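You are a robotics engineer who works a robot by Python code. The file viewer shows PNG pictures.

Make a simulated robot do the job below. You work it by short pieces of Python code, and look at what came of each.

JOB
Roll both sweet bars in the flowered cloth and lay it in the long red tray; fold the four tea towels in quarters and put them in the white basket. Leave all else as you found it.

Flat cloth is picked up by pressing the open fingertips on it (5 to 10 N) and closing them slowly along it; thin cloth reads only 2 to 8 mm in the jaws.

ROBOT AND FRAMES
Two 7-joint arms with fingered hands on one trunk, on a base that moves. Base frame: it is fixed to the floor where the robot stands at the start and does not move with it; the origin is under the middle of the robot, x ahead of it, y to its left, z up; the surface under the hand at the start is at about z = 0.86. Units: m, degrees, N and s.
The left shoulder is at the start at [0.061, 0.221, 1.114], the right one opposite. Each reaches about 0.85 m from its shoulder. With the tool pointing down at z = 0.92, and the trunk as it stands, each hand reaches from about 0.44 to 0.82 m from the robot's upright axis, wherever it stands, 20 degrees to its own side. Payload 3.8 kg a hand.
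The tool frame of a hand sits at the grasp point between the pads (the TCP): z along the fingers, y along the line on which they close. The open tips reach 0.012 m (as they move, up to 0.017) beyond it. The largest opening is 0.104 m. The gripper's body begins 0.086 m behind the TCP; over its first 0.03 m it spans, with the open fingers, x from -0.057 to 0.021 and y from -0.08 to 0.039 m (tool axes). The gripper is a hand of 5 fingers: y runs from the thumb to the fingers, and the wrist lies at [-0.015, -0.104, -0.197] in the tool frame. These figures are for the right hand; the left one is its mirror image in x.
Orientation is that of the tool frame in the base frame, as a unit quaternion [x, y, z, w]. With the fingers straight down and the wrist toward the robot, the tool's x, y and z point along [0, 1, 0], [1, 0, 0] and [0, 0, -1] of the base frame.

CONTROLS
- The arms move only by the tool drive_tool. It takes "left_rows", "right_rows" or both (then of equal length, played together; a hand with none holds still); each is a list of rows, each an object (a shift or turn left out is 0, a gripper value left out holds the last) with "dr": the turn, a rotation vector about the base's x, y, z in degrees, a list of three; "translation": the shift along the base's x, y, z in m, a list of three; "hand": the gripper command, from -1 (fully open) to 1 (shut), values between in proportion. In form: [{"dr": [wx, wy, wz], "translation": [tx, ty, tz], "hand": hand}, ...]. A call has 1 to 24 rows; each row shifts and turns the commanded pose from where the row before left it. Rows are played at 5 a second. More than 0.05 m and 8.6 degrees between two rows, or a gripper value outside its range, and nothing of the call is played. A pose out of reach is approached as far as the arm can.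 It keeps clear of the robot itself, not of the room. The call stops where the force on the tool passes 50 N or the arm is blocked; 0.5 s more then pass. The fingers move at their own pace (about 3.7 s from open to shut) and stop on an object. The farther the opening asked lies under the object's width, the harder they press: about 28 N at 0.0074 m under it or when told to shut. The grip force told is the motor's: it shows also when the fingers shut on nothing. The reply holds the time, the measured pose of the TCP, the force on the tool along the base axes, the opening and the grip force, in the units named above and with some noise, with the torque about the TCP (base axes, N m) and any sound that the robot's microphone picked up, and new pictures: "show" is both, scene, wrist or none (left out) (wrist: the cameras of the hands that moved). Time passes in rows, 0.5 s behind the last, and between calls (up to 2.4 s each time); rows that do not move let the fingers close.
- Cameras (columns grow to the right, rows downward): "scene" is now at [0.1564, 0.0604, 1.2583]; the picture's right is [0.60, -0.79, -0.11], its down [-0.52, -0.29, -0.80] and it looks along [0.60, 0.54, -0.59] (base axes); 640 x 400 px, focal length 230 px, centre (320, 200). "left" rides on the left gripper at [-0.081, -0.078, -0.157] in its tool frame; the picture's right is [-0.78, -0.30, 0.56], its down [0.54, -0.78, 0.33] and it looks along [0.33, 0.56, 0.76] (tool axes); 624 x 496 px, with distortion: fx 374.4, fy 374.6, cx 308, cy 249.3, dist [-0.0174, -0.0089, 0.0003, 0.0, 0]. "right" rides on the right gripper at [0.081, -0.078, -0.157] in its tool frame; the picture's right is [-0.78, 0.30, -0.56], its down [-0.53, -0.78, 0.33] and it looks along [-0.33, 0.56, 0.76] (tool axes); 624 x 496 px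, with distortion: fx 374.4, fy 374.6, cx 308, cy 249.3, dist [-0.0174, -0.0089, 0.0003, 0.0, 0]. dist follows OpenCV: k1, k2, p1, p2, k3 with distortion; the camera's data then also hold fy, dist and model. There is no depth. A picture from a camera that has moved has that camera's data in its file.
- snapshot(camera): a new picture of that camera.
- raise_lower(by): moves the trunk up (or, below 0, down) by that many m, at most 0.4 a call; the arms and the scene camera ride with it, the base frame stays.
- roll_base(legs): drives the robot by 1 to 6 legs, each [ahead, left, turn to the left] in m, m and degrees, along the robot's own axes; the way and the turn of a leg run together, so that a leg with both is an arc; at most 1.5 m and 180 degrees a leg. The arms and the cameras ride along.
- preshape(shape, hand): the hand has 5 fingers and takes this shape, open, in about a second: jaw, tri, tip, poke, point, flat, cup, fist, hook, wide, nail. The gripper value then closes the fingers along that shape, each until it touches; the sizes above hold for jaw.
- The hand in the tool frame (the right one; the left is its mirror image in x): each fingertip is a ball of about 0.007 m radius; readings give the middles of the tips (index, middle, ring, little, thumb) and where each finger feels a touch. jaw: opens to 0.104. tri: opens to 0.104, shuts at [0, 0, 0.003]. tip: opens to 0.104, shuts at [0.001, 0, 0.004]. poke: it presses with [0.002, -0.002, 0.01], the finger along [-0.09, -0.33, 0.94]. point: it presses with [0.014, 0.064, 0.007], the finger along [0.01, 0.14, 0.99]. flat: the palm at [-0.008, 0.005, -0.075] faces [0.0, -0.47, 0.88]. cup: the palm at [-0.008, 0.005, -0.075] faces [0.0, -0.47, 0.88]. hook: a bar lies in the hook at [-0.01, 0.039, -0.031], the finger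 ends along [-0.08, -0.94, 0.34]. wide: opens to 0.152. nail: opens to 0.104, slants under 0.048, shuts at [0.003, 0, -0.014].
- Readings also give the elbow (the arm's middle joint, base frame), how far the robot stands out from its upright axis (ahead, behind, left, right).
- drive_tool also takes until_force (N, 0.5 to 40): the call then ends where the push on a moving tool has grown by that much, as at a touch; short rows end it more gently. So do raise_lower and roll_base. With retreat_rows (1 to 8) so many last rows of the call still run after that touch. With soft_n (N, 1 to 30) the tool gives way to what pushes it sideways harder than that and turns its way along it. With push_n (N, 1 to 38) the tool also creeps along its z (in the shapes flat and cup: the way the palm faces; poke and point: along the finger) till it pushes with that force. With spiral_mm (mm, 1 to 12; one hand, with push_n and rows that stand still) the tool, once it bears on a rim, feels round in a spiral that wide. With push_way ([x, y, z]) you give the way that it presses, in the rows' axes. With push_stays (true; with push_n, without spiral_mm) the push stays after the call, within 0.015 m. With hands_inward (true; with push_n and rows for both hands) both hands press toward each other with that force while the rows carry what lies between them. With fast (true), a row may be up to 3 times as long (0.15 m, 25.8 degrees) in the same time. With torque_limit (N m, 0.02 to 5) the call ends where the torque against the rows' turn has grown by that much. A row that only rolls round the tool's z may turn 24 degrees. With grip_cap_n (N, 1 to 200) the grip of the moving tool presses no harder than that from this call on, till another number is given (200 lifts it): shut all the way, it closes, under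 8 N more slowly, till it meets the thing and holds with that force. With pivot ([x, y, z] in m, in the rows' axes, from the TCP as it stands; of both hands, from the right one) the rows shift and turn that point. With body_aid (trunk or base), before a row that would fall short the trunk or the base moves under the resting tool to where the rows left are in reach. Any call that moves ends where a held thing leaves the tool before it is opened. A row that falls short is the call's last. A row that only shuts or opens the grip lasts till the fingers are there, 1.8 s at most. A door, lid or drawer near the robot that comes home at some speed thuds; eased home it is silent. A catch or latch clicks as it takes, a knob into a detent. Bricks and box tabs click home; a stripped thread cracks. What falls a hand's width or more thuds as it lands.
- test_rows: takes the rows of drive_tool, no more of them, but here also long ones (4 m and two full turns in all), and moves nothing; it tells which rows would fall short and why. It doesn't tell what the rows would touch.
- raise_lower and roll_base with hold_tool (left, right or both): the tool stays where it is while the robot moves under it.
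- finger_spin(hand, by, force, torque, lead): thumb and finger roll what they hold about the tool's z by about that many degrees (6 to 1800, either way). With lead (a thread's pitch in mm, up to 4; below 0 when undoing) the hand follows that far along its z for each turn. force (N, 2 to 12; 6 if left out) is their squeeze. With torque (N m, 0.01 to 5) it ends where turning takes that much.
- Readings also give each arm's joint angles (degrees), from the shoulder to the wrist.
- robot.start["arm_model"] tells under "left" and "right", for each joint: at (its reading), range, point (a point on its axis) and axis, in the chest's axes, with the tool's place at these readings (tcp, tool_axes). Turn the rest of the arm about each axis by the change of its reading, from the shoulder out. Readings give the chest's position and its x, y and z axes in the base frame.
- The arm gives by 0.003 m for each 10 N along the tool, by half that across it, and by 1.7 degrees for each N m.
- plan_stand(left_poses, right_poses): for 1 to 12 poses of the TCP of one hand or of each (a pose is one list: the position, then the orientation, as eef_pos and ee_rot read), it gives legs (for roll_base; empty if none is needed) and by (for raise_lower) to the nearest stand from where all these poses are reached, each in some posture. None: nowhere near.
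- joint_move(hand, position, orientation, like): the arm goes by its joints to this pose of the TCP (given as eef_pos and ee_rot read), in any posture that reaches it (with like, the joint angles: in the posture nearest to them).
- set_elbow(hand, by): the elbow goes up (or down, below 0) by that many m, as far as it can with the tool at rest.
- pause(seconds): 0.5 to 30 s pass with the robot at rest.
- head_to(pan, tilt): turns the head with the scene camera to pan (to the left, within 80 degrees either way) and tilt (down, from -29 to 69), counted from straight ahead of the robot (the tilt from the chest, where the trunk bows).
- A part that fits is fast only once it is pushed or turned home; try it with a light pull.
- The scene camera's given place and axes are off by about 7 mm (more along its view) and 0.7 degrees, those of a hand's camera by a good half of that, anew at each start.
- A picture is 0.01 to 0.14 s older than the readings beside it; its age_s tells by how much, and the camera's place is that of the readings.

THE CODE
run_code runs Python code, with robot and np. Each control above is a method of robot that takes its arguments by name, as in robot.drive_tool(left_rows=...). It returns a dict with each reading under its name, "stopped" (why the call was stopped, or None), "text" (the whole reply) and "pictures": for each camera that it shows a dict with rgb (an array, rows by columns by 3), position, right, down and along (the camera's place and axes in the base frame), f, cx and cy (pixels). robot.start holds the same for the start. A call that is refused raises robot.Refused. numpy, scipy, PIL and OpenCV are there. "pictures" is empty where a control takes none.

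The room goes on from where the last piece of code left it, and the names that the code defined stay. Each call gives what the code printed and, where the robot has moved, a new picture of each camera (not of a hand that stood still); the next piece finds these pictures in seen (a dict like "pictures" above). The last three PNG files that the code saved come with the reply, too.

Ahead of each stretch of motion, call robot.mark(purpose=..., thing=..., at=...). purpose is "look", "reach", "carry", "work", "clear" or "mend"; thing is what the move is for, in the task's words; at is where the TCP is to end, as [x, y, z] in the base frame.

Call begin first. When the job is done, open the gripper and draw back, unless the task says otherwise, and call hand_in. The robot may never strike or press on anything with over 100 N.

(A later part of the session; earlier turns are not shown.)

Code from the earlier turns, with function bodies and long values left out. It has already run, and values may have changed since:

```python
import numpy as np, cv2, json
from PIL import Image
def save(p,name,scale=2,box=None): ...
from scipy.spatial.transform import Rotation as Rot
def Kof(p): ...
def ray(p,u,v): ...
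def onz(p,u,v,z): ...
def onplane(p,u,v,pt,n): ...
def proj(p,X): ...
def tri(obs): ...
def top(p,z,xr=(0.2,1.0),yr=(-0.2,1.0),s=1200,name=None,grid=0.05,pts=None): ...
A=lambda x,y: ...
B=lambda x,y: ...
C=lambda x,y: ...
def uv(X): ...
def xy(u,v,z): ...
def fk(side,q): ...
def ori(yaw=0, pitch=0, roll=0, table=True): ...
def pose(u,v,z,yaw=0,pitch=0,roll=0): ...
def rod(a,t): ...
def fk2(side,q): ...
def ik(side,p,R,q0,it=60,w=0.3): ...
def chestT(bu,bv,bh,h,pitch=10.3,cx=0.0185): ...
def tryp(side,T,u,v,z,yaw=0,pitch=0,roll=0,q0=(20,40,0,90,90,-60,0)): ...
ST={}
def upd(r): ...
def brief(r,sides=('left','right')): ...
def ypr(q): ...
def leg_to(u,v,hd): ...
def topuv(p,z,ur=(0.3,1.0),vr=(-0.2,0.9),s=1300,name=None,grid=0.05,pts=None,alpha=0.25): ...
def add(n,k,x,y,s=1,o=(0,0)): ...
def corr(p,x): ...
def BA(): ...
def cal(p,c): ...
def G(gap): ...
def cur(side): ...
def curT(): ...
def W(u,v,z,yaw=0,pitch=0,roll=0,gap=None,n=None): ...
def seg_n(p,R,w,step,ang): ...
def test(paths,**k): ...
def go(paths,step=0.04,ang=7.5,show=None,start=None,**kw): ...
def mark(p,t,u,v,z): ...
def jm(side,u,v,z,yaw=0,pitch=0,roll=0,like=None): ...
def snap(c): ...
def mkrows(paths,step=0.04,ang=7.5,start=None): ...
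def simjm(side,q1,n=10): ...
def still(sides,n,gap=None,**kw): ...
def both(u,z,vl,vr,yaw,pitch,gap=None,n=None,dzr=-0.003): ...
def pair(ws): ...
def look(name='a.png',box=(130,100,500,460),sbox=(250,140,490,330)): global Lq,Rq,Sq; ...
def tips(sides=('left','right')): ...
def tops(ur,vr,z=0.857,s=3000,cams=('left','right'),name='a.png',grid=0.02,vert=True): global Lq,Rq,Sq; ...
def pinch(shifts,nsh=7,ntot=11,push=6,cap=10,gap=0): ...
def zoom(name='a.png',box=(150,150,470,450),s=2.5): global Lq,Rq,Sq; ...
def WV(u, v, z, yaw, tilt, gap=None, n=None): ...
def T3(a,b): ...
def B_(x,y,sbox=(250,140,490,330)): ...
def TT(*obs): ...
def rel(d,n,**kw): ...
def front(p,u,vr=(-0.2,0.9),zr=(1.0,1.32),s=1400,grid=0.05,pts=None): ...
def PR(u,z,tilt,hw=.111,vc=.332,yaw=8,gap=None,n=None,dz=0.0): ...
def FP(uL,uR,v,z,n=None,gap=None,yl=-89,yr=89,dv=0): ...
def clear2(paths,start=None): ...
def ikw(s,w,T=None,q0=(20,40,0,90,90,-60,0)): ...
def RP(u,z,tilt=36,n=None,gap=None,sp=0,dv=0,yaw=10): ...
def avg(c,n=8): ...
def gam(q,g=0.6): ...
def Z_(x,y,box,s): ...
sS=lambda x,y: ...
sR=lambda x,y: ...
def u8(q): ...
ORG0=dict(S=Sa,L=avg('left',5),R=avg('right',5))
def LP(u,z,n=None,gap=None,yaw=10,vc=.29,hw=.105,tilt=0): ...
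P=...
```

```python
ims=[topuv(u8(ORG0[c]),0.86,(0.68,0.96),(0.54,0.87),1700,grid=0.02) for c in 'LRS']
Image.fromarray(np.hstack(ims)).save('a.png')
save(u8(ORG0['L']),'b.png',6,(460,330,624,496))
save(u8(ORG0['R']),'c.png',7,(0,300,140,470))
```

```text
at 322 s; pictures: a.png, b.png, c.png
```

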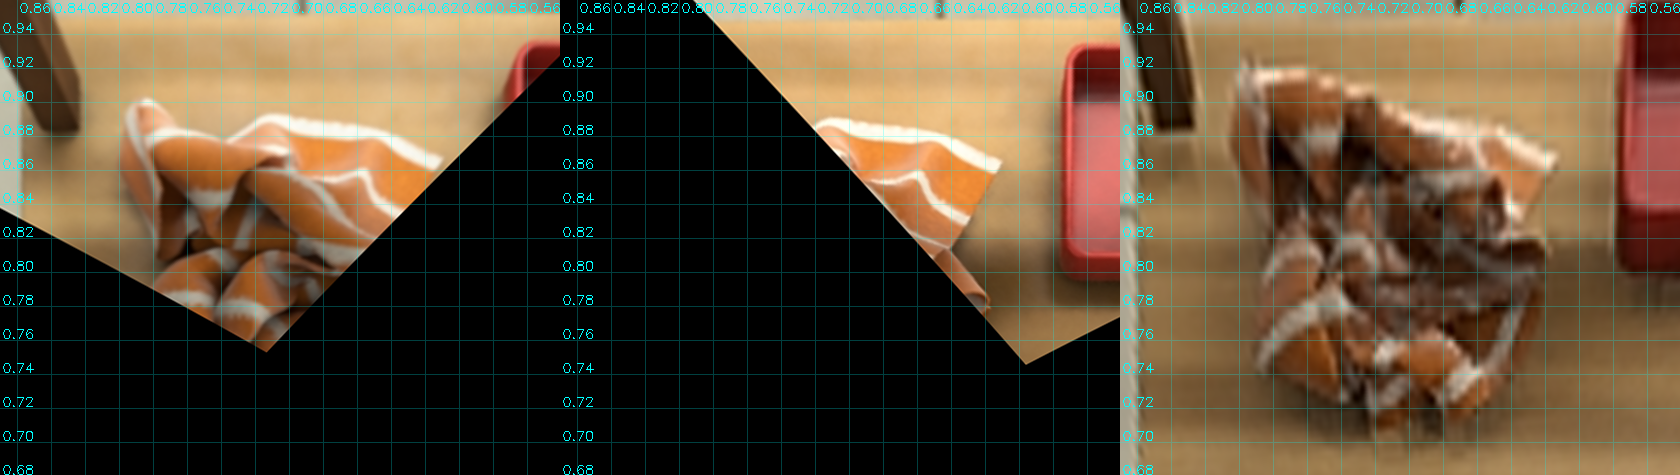

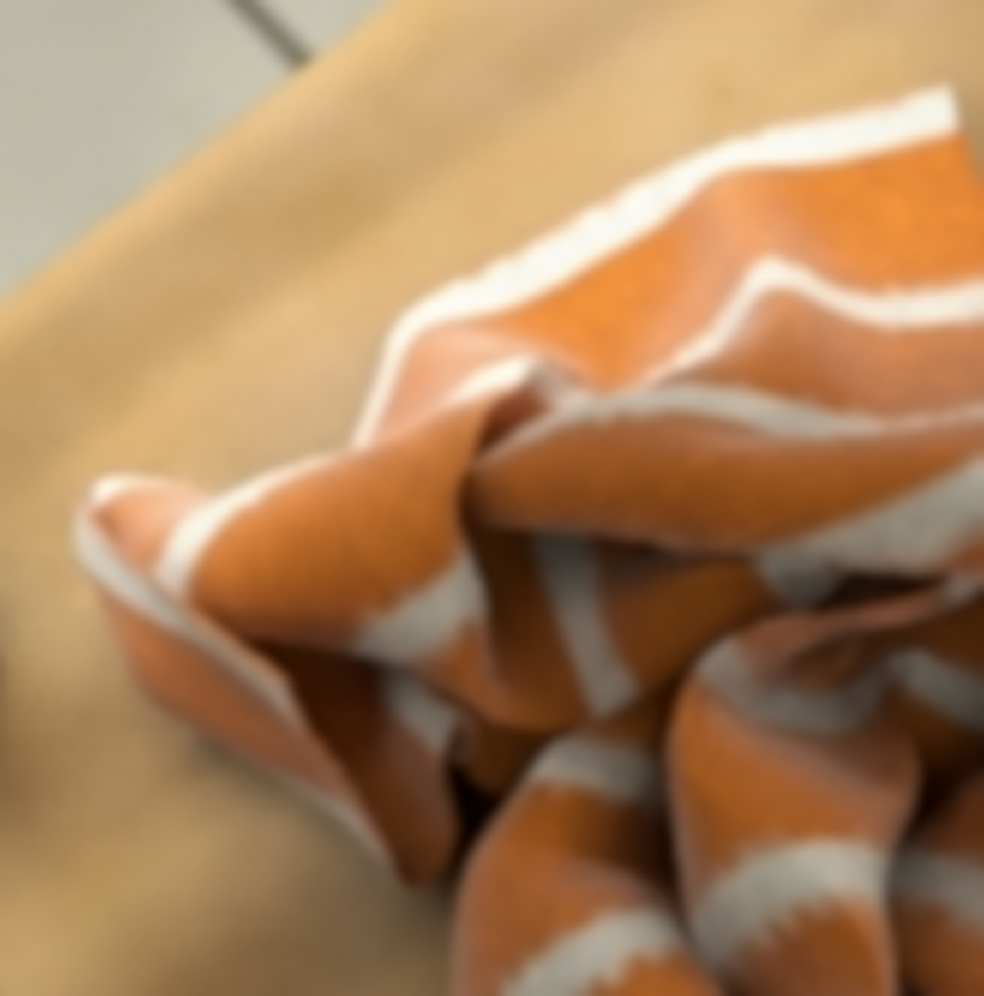

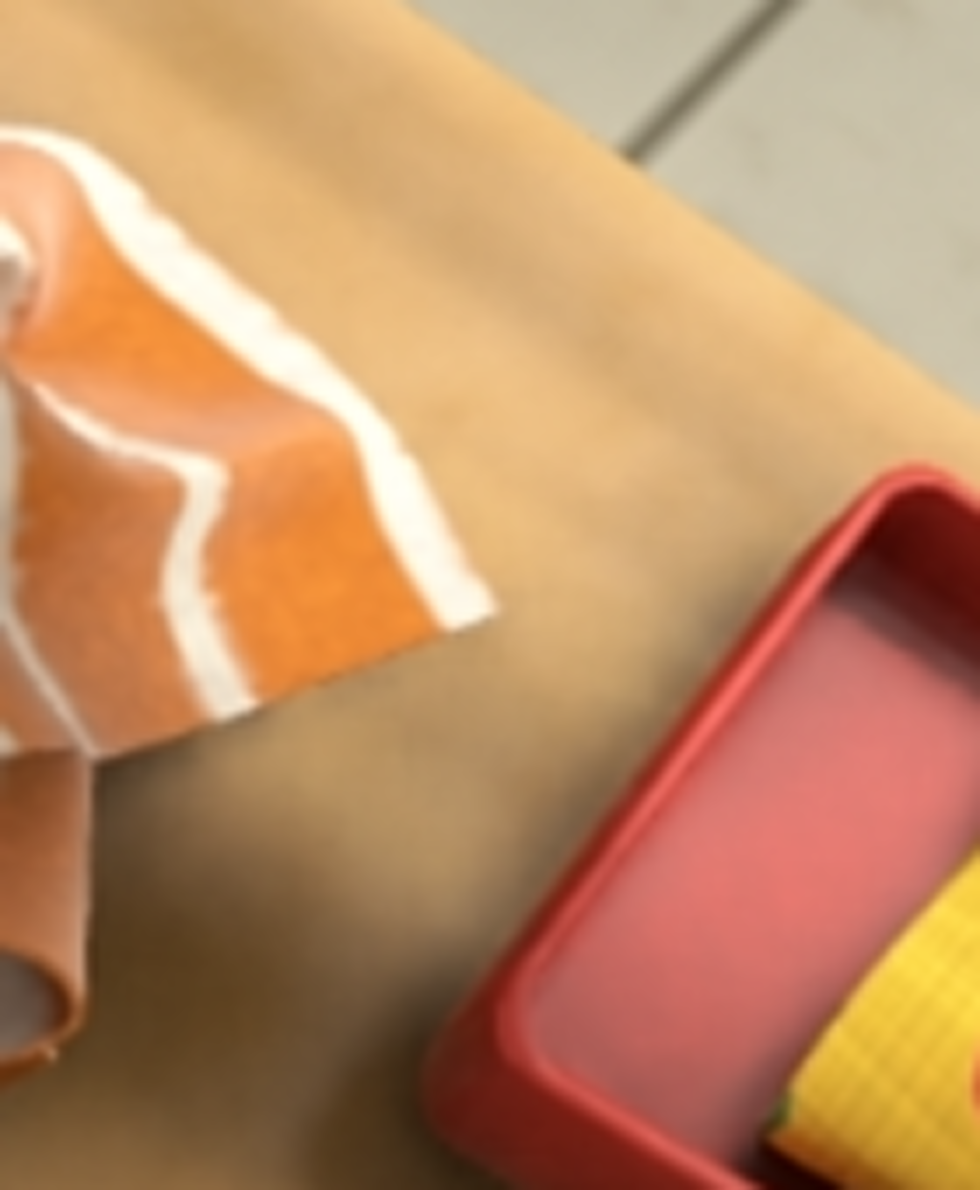

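```python
mark('clear','blue tea towel',.586,-.086,.96)
P=pair([FP(.586,.43,-.076,.911,4,gap=.026),FP(.586,.43,-.086,.96,3)])
P['left']+=[W(.63,.17,1.02,-55,gap=.045),W(.66,.42,1.02,-20)]
P['right']+=[W(.52,.02,1.02,55,gap=.045),W(.62,.18,1.02,20)]
clear2(P)
r=go({s:P[s][:2] for s in P})
mark('reach','orange tea towel',.70,.80,1.02)
r=go({s:P[s][2:] for s in P})
Sa=avg('scene',4)
save(u8(Sa),'b.png',8,(310,175,480,345))
```

```text
clearance [0.052 0.052 0.052 0.052 0.052 0.052 0.052 0.06  0.067 0.065 0.067 0.074 0.085 0.099 0.108 0.118 0.129 0.121 0.111 0.103 0.095]
t=323.6 stopped=None base=[ 0.098  0.082 -0.5  ] chest=[0.086 0.077 1.224]
 l uvz=[ 0.5864 -0.0867  0.96  ] ypr=[-89.1   0.1  -0.2] F=[ 0.4  0.2 -0.1] gap=0.0267 g=0.0 q=[ 87   5 -91  66 106 -54 -35]
 r uvz=[ 0.4296 -0.0857  0.9599] ypr=[88.8 -0.1  0.1] F=[-0.2 -0.4 -0.1] gap=0.0278 g=0.1 q=[ 73  77 -80 128 106 -57 -47]
  # left joints allow a turn about the tool's z of: [30.0, -110.0]
  # right joints allow a turn about the tool's z of: [40.0, -160.0]
t=326.9 stopped=None base=[ 0.098  0.082 -0.5  ] chest=[0.086 0.076 1.224]
 l uvz=[0.6597 0.4198 1.0205] ypr=[-19.7  -0.1  -0.1] F=[0.2 0.2 0.1] gap=0.0442 g=0.1 q=[ 98  71 -95  92  90 -51   3]
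 r uvz=[0.6204 0.1805 1.0197] ypr=[19.8  0.3 -0.2] F=[-0.  -0.7  0.1] gap=0.0446 g=0.1 q=[ 89  12 -85  88  53 -73  59]
  # left joints allow a turn about the tool's z of: [90.0, -170.0]
  # right joints allow a turn about the tool's z of: [80.0, -100.0]
at 327 s; pictures: scene, right, left, b.png
```

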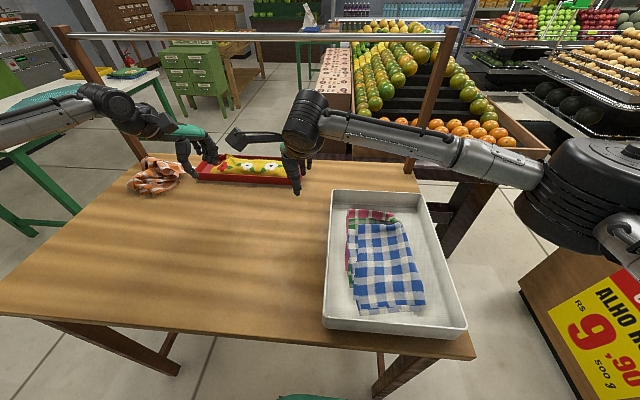

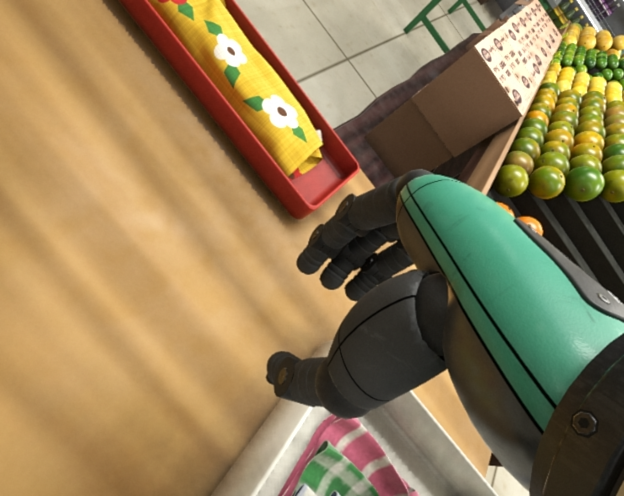

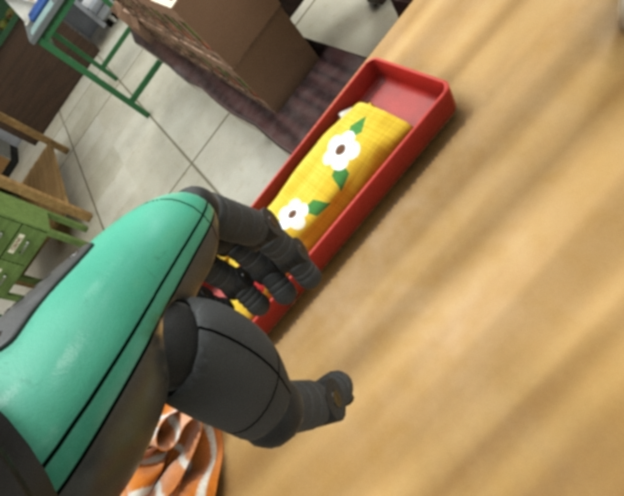

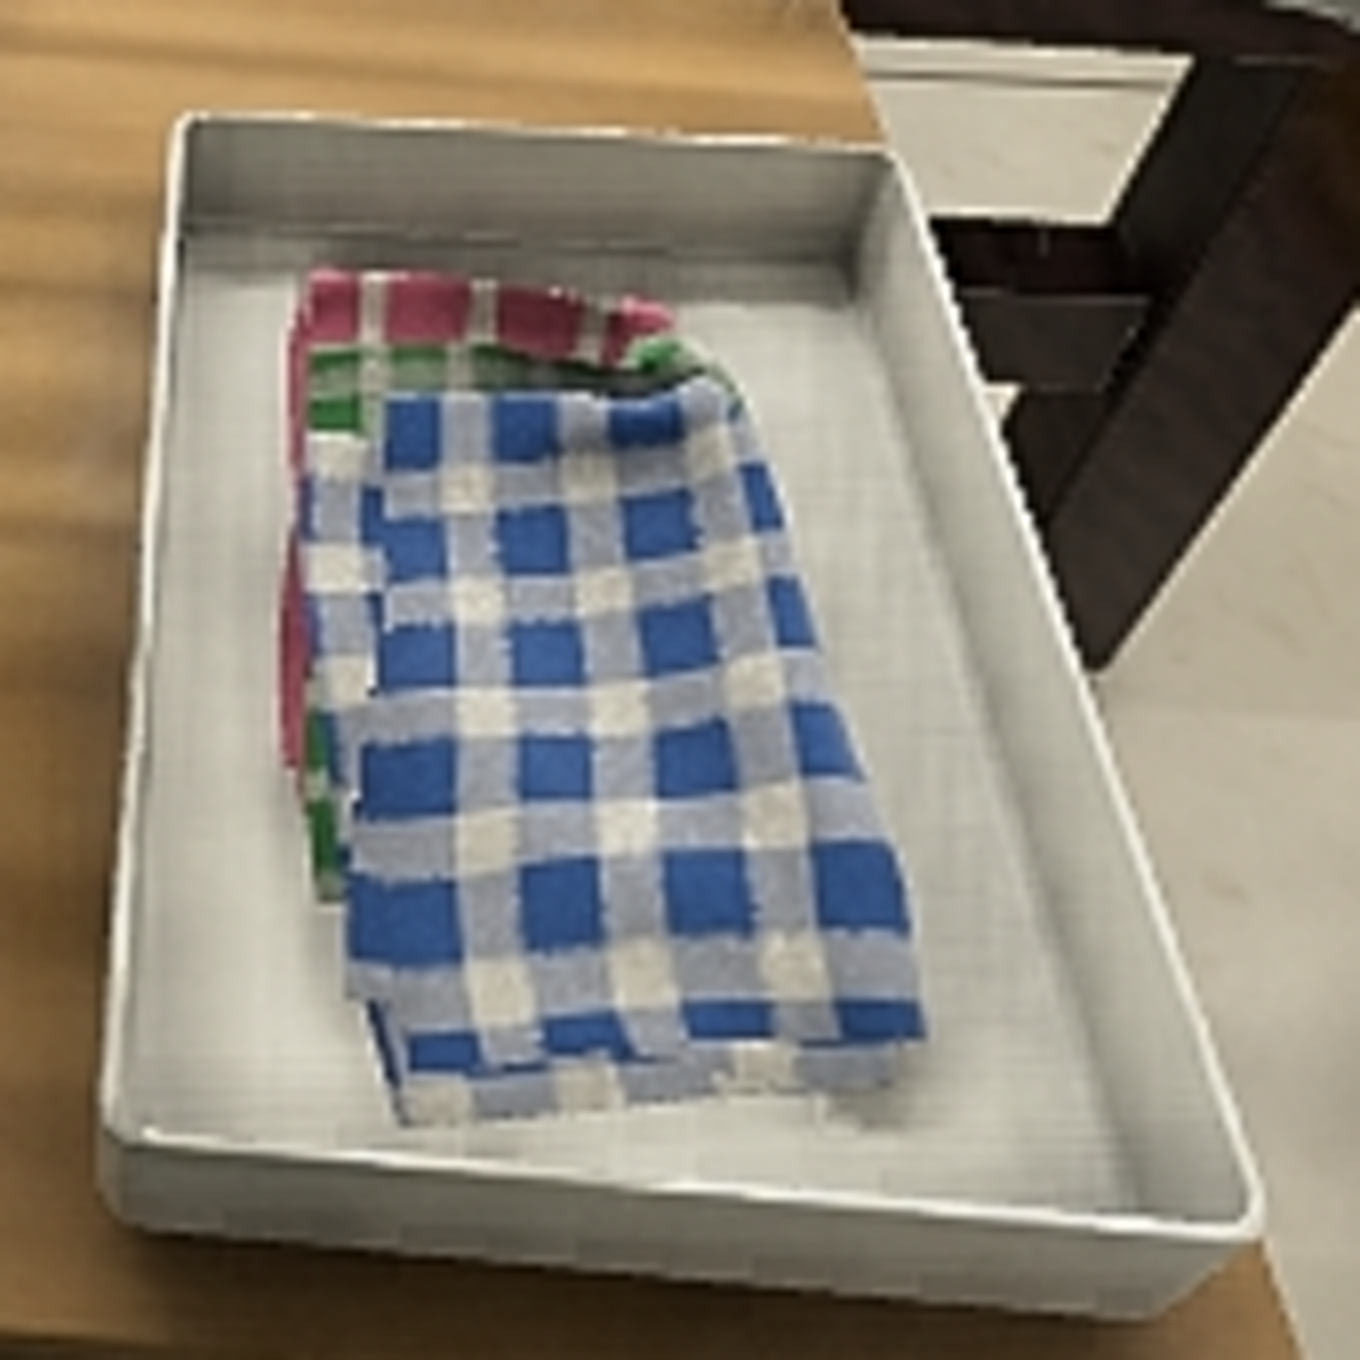

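```python
l=leg_to(0.138,0.465,0); print(l)
r=brief(robot.roll_base(legs=[[-0.001,0.2,0.0],[l[0]+0.001,l[1]-0.2,l[2]]]))
La=avg('left',4);Ra=avg('right',4);Sa=avg('scene',4)
Image.fromarray(np.hstack([topuv(gam(p,.75),0.865,(0.66,0.94),(0.57,0.85),2800,grid=0.02,alpha=.15) for p in (La,Ra)])).save('a.png')
```

```text
[0.038638579840388584, 0.3831413008952879, 0.5]
t=330.6 stopped=None base=[0.135 0.459 0.6  ] chest=[0.126 0.459 1.225]
 l uvz=[0.6953 0.8086 1.0201] ypr=[-19.1  -0.2  -0. ] F=[0.1 0.1 0. ] gap=0.0442 g=0.1 q=[ 98  71 -95  93  90 -51   3]
 r uvz=[0.6593 0.5685 1.0196] ypr=[20.6  0.3 -0.2] F=[-0.1 -0.5 -0.3] gap=0.0446 g=0.1 q=[ 89  12 -85  88  53 -73  59]
at 331 s; pictures: scene, right, left, a.png
```

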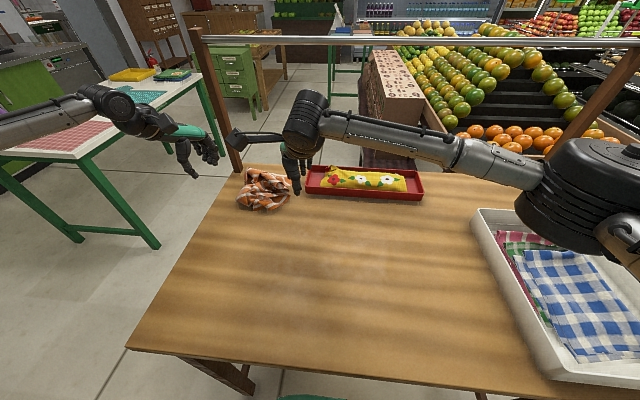

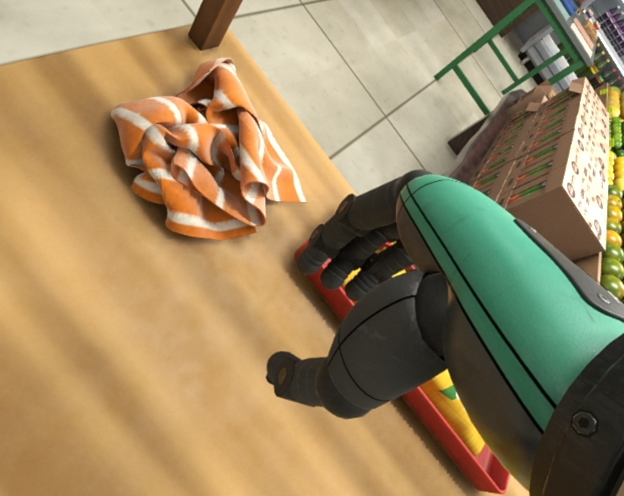

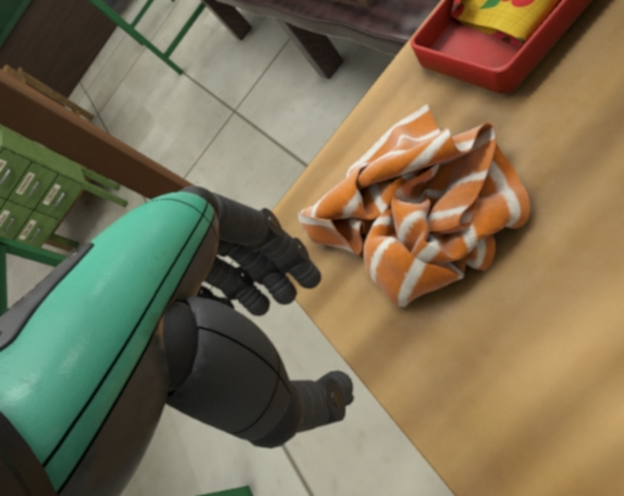

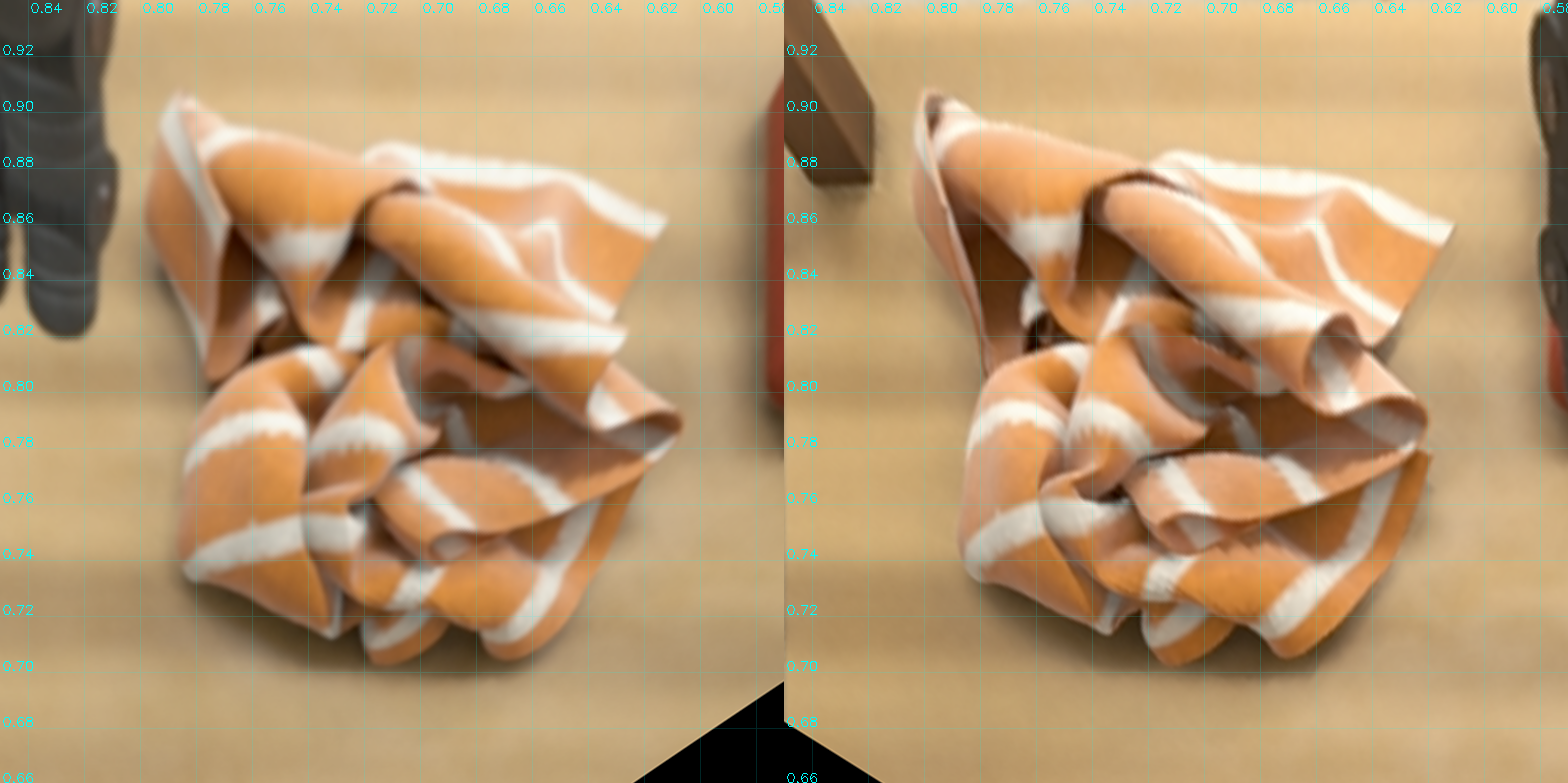

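```python
La=avg('left',8);Ra=avg('right',8)
def sharp(q,a=1.0,sg=1.2):
    p=dict(q); im=np.asarray(q['rgb'],float); p['rgb']=np.clip(im+a*(im-cv2.GaussianBlur(im,(0,0),sg)),0,255); return p
save(gam(sharp(La,1.5),.7),'a.png',6,(290,95,540,315))
save(gam(sharp(Ra,.5),.7),'b.png',7,(105,50,315,250))
```

```text
at 331 s; pictures: a.png, b.png
```

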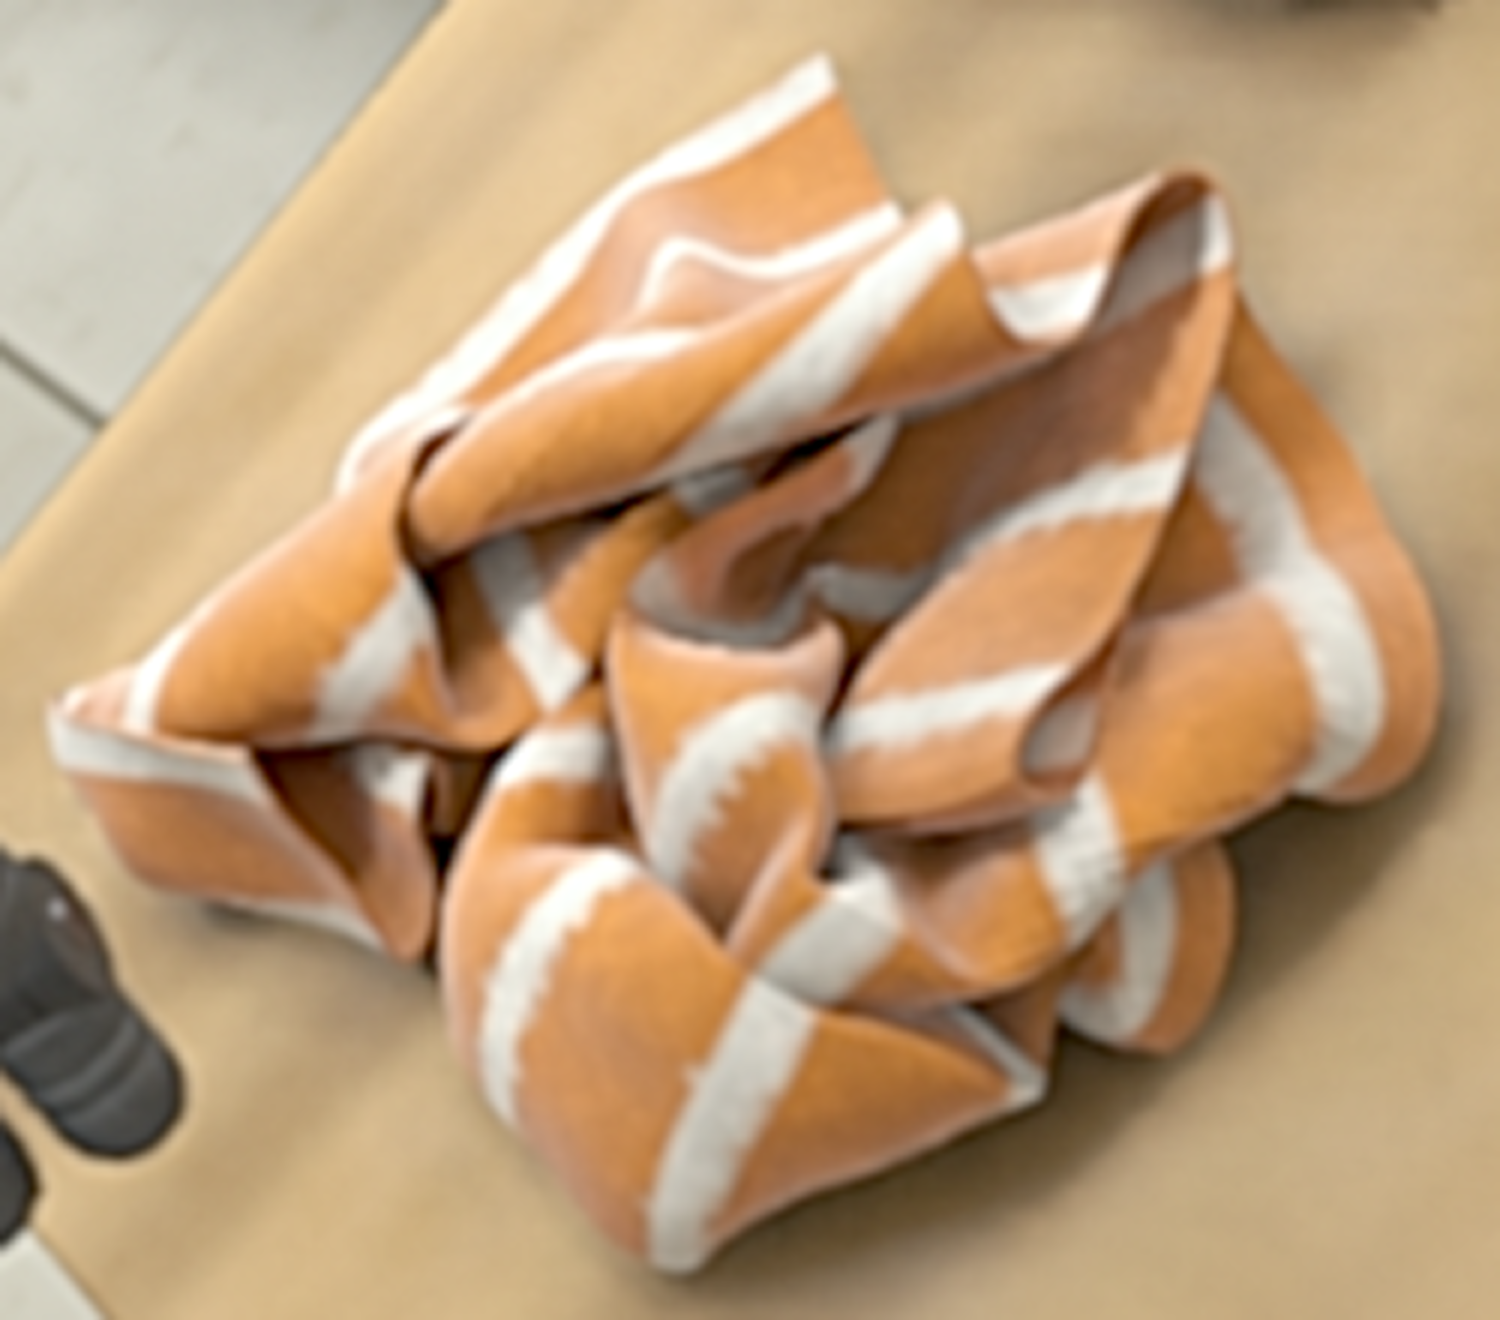

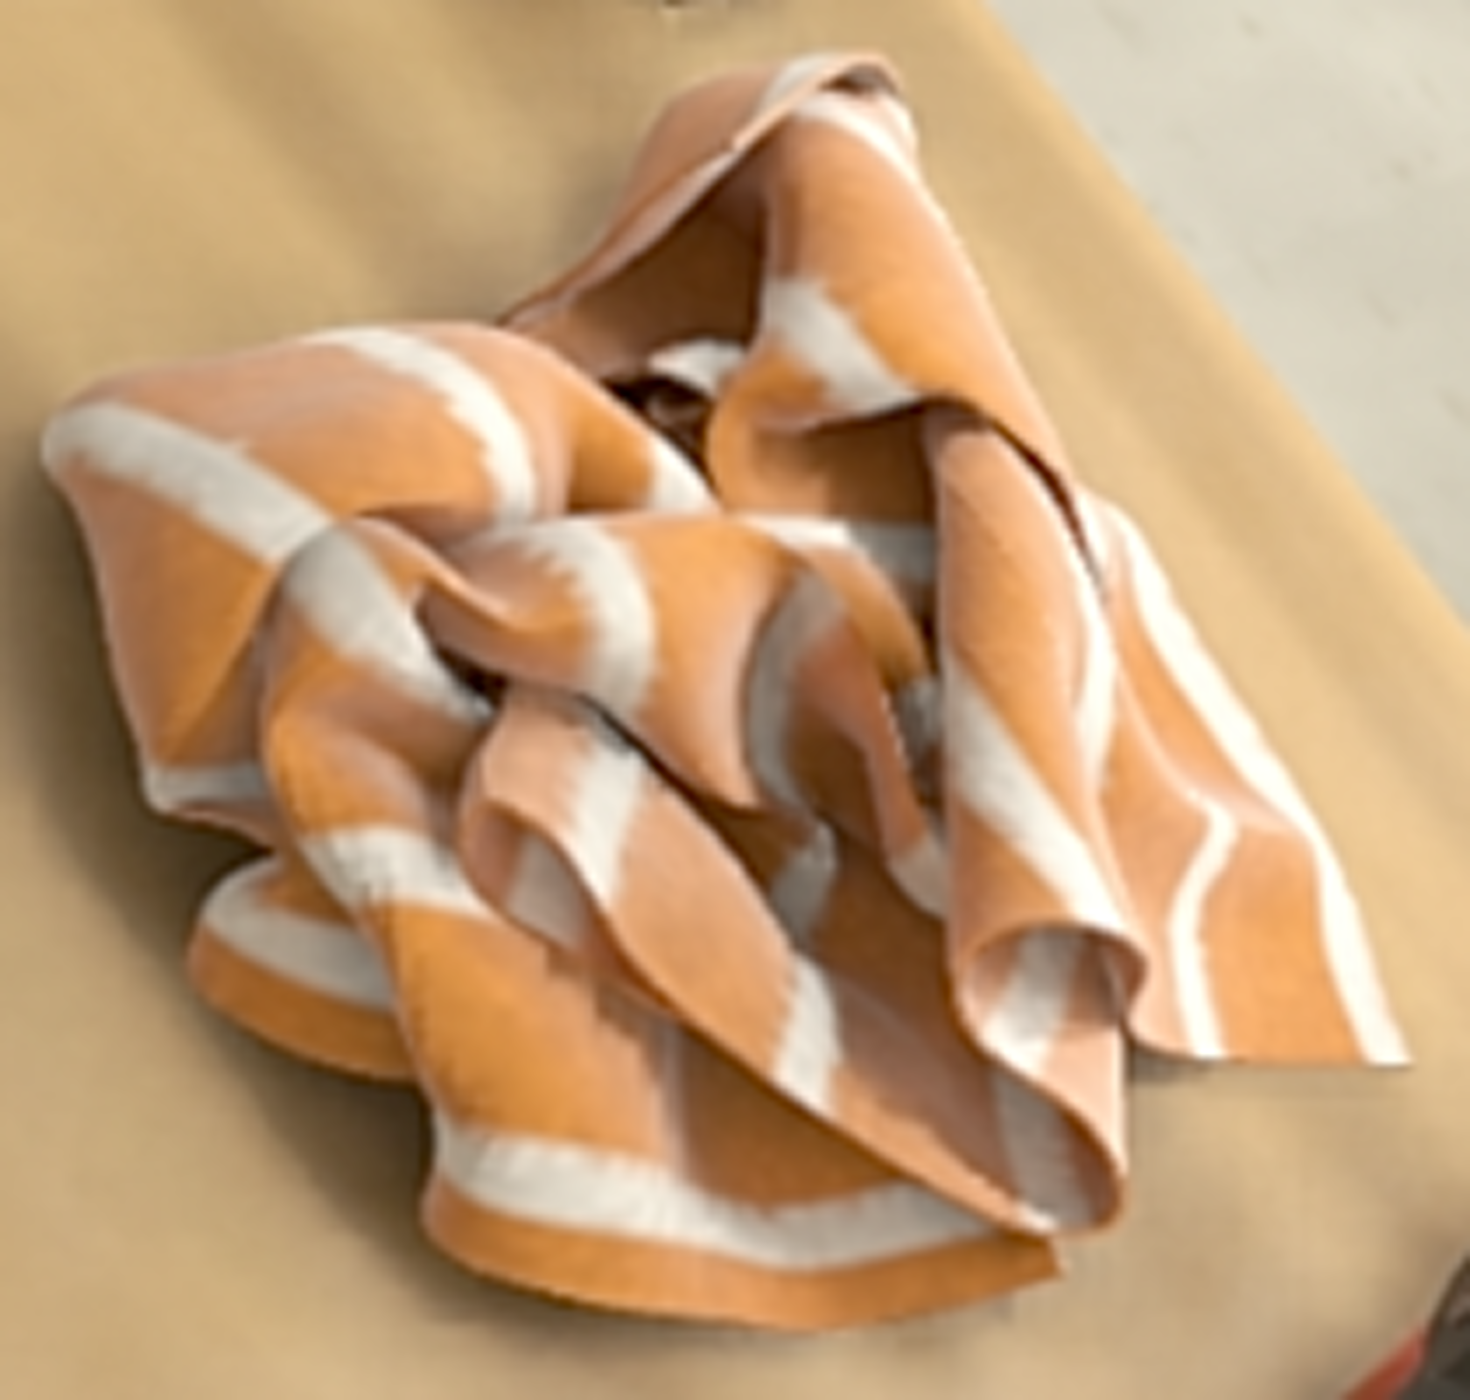

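```python
sL=lambda x,y:(La,*Z_(x,y,(290,95),6)); sR=lambda x,y:(Ra,*Z_(x,y,(105,50),7))
pts={}
for nm,a,b in [('A',(827,55),(1414,1066)),('A stripe2',(895,205),(1195,1058)),('A bump',(675,243),(1222,812)),('A hem',(625,180),(1320,840)),('B',(247,748),(735,147)),('B hem end',(52,712),(880,55)),('B side',(345,870),(560,303)),('D',(1240,290),(1050,1240)),('loop1',(945,205),(1110,935)),('loop2',(1190,172),(1120,1170)),('loop3',(1025,760),(480,800)),('left',(675,1272),(45,450)),('near',(1043,1092),(155,808)),('tube',(455,430),(950,400))]:
    X,e=TT(sL(*a),sR(*b)); pts[nm]=X; print(nm,X,e)
print(uv(onz(Ra,*Z_(1062,1272,(105,50),7),0.858)))
print(uv(onz(Ra,*Z_(1414,1066,(105,50),7),0.857)),uv(onz(La,*Z_(827,55,(290,95),6),0.857)))
for px in [(189,37),(201,51),(219,45)]: print('post',uv(onz(Ra,*px,0.855)))
for px in [(505,92),(420,66)]: print('tray',uv(onz(La,*px,0.855)))
for px in [(499,72),(413,43)]: print('tray rim',uv(onz(La,*px,0.889)))
```

```text
A [0.8641 0.6099 0.8611] [0.0, 0.0]
A stripe2 [0.825  0.6319 0.8666] [0.0022, 0.0022]
A bump [0.8427 0.659  0.8845] [0.0007, 0.0007]
A hem [0.8726 0.6486 0.8696] [0.0013, 0.0013]
B [0.82   0.7658 0.9124] [0.0009, 0.0009]
B hem end [0.8776 0.7844 0.8922] [0.0006, 0.0006]
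B side [0.813  0.7721 0.8766] [0.0044, 0.0044]
D [0.7664 0.6242 0.8783] [0.0031, 0.0031]
loop1 [0.7826 0.6488 0.9161] [0.0016, 0.0016]
loop2 [0.7673 0.6246 0.903 ] [0.0005, 0.0005]
loop3 [0.7255 0.7033 0.9071] [0.0008, 0.0008]
left [0.7361 0.784  0.8608] [0.0001, 0.0001]
near [0.7098 0.7315 0.8718] [0.0002, 0.0002]
tube [0.8043 0.7137 0.9352] [0.0043, 0.0043]
[0.7829 0.619  0.858 ]
[0.8681 0.6098 0.857 ] [0.8675 0.608  0.857 ]
post [0.8838 0.8437 0.855 ]
post [0.8853 0.8236 0.855 ]
post [0.9167 0.8253 0.855 ]
tray [0.8045 0.568  0.855 ]
tray [0.9136 0.5706 0.855 ]
tray rim [0.8008 0.5725 0.889 ]
tray rim [0.9099 0.5689 0.889 ]
at 331 s; pictures: none, as the robot has not moved
```

```python
for nm,a,b in [('tube stripe L',(325,715),(770,290)),('tube stripe R',(410,585),(880,395)),('tube hem',(140,715),(795,110)),('tube low',(480,745),(712,440)),('flap low',(420,955),(510,322)),('hem mid',(150,738),(800,88)),('lobe top',(620,860),(520,510)),('lobe stripe',(600,745),(690,500))]:
    X,e=TT(sL(*a),sR(*b)); print(nm,X,e)
def WA(P,zax,yax,gap=None,n=None):
    z=np.array(zax,float); z/=np.linalg.norm(z); y=np.array(yax,float); y-=z*(y@z); y/=np.linalg.norm(y); x=np.cross(y,z)
    M=np.array([xy(*x),xy(*y),xy(*z)]).T
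    return dict(p=xy(*P),R=Rot.from_matrix(M),gap=gap,n=n)
Bc=pts['B']; bz=np.array([.52,.25,-.82]); ny=np.array([-.22,.94,.2])
Pg=Bc+0.016*np.array([.42,.3,-.85])+0.003*ny
wg=WA(Pg,bz,ny); print(Pg,ypr(wg['R'].as_quat()))
q=ikw('left',wg,q0=ST['left_joint angles'])
bzn=bz/np.linalg.norm(bz)
PB={'left':[WV(.74,.78,1.0,40,20,gap=.024),WA(Pg-0.045*bzn,bz,ny)]}
r=test({'left':PB['left']+[wg]})
```

```text
tube stripe L [0.8265 0.7544 0.8945] [0.0013, 0.0013]
tube stripe R [0.8227 0.7308 0.9032] [0.0016, 0.0016]
tube hem [0.8467 0.774  0.9034] [0.0033, 0.0033]
tube low [0.8084 0.7422 0.8835] [0.0004, 0.0004]
flap low [0.7999 0.7735 0.8727] [0.001, 0.001]
hem mid [0.8439 0.7751 0.9055] [0.0003, 0.0003]
lobe top [0.7742 0.743  0.8841] [0.001, 0.001]
lobe stripe [0.7865 0.7312 0.8944] [0.0018, 0.0018]
[0.8261 0.7734 0.8994] [101.7376   9.6201 -33.9525]
l [0.826 0.773 0.899] [ 60.   9. -43.  42. -17. -87. 133.] err 0.000 elbow [0.42 0.71 1.08]
19 rows: left hand would fall short: row 16, 17 (row 16: the arm would meet the other arm; short by 0.011 m and 7.0 degrees; another posture of the arm reaches the last pose; with body_aid the robot looks for a place from which the rows are in reach)
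left fingertips at the last pose, as now bent (base frame): [[0.649, 0.953, 0.904], [0.635, 0.949, 0.894], [0.619, 0.945, 0.888], [0.601, 0.939, 0.89], [0.667, 0.898, 0.891]]
at 331 s; pictures: scene
```

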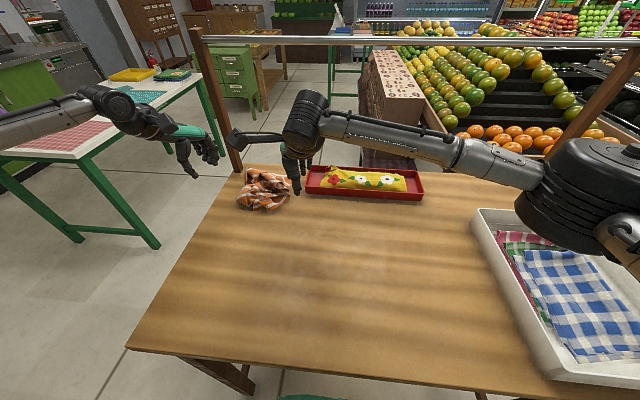

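```python
nyn=ny/np.linalg.norm(ny)
Pg=Bc+0.016*np.array([.42,.3,-.85])+0.007*nyn
wg=WA(Pg,bz,ny)
PB={'left':[WV(.73,.785,1.0,38,18,gap=.022),WA(Pg-0.045*bzn,bz,ny)],'right':[W(.58,.42,1.03,40),W(.57,.39,1.03,55)]}
clear2(PB)
r=test({'left':PB['left']+[wg],'right':PB['right']+[W(.57,.39,1.03,55)]})
```

```text
clearance [0.109 0.127 0.146 0.167 0.177 0.184 0.193 0.205 0.206 0.206 0.193 0.181 0.17  0.163 0.158 0.156 0.158]
19 rows: every row is in reach
left fingertips at the last pose, as now bent (base frame): [[0.647, 0.957, 0.904], [0.633, 0.952, 0.895], [0.617, 0.948, 0.889], [0.599, 0.942, 0.891], [0.665, 0.901, 0.892]]
right fingertips at the last pose, as now bent (base frame): [[0.486, 0.526, 1.026], [0.502, 0.519, 1.026], [0.517, 0.514, 1.029], [0.531, 0.51, 1.042], [0.468, 0.469, 1.027]]
at 331 s; pictures: scene
```

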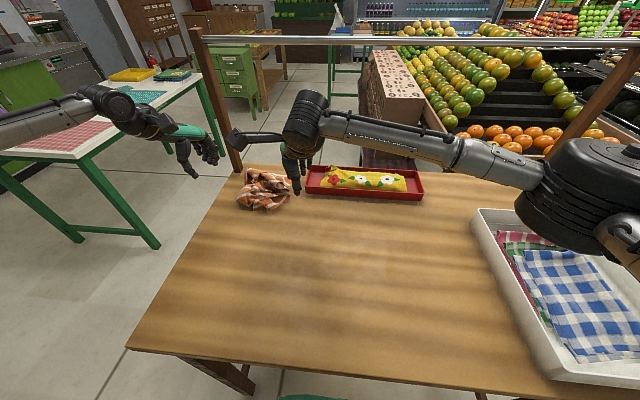

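```python
mark('reach','orange tea towel',*Pg)
r=go(PB)
look(sbox=(200,120,360,250))
print(tips(('left',)))
```

```text
t=334.6 stopped=None base=[0.135 0.459 0.7  ] chest=[0.126 0.46  1.224]
 l uvz=[0.8012 0.7674 0.9365] ypr=[102.    9.5 -34.1] F=[0.  0.5 0.2] gap=0.0225 g=0.0 q=[ 79  25 -90  60  27 -95 151]
 r uvz=[0.5693 0.3903 1.0302] ypr=[54.9  0.1  0. ] F=[-0.1 -0.4 -0.2] gap=0.0446 g=0.0 q=[ 84  56 -79 121  80 -59  11]
  # left joints allow a turn about the tool's z of: [250.0, -50.0]
  # right joints allow a turn about the tool's z of: [180.0, -180.0]
[[0.8049 0.7864 0.9393]
 [0.7905 0.7853 0.9309]
 [0.7744 0.7832 0.9238]
 [0.755  0.7811 0.9265]
 [0.8062 0.7491 0.9314]]
at 335 s; pictures: scene, right, left, a.png, b.png
```

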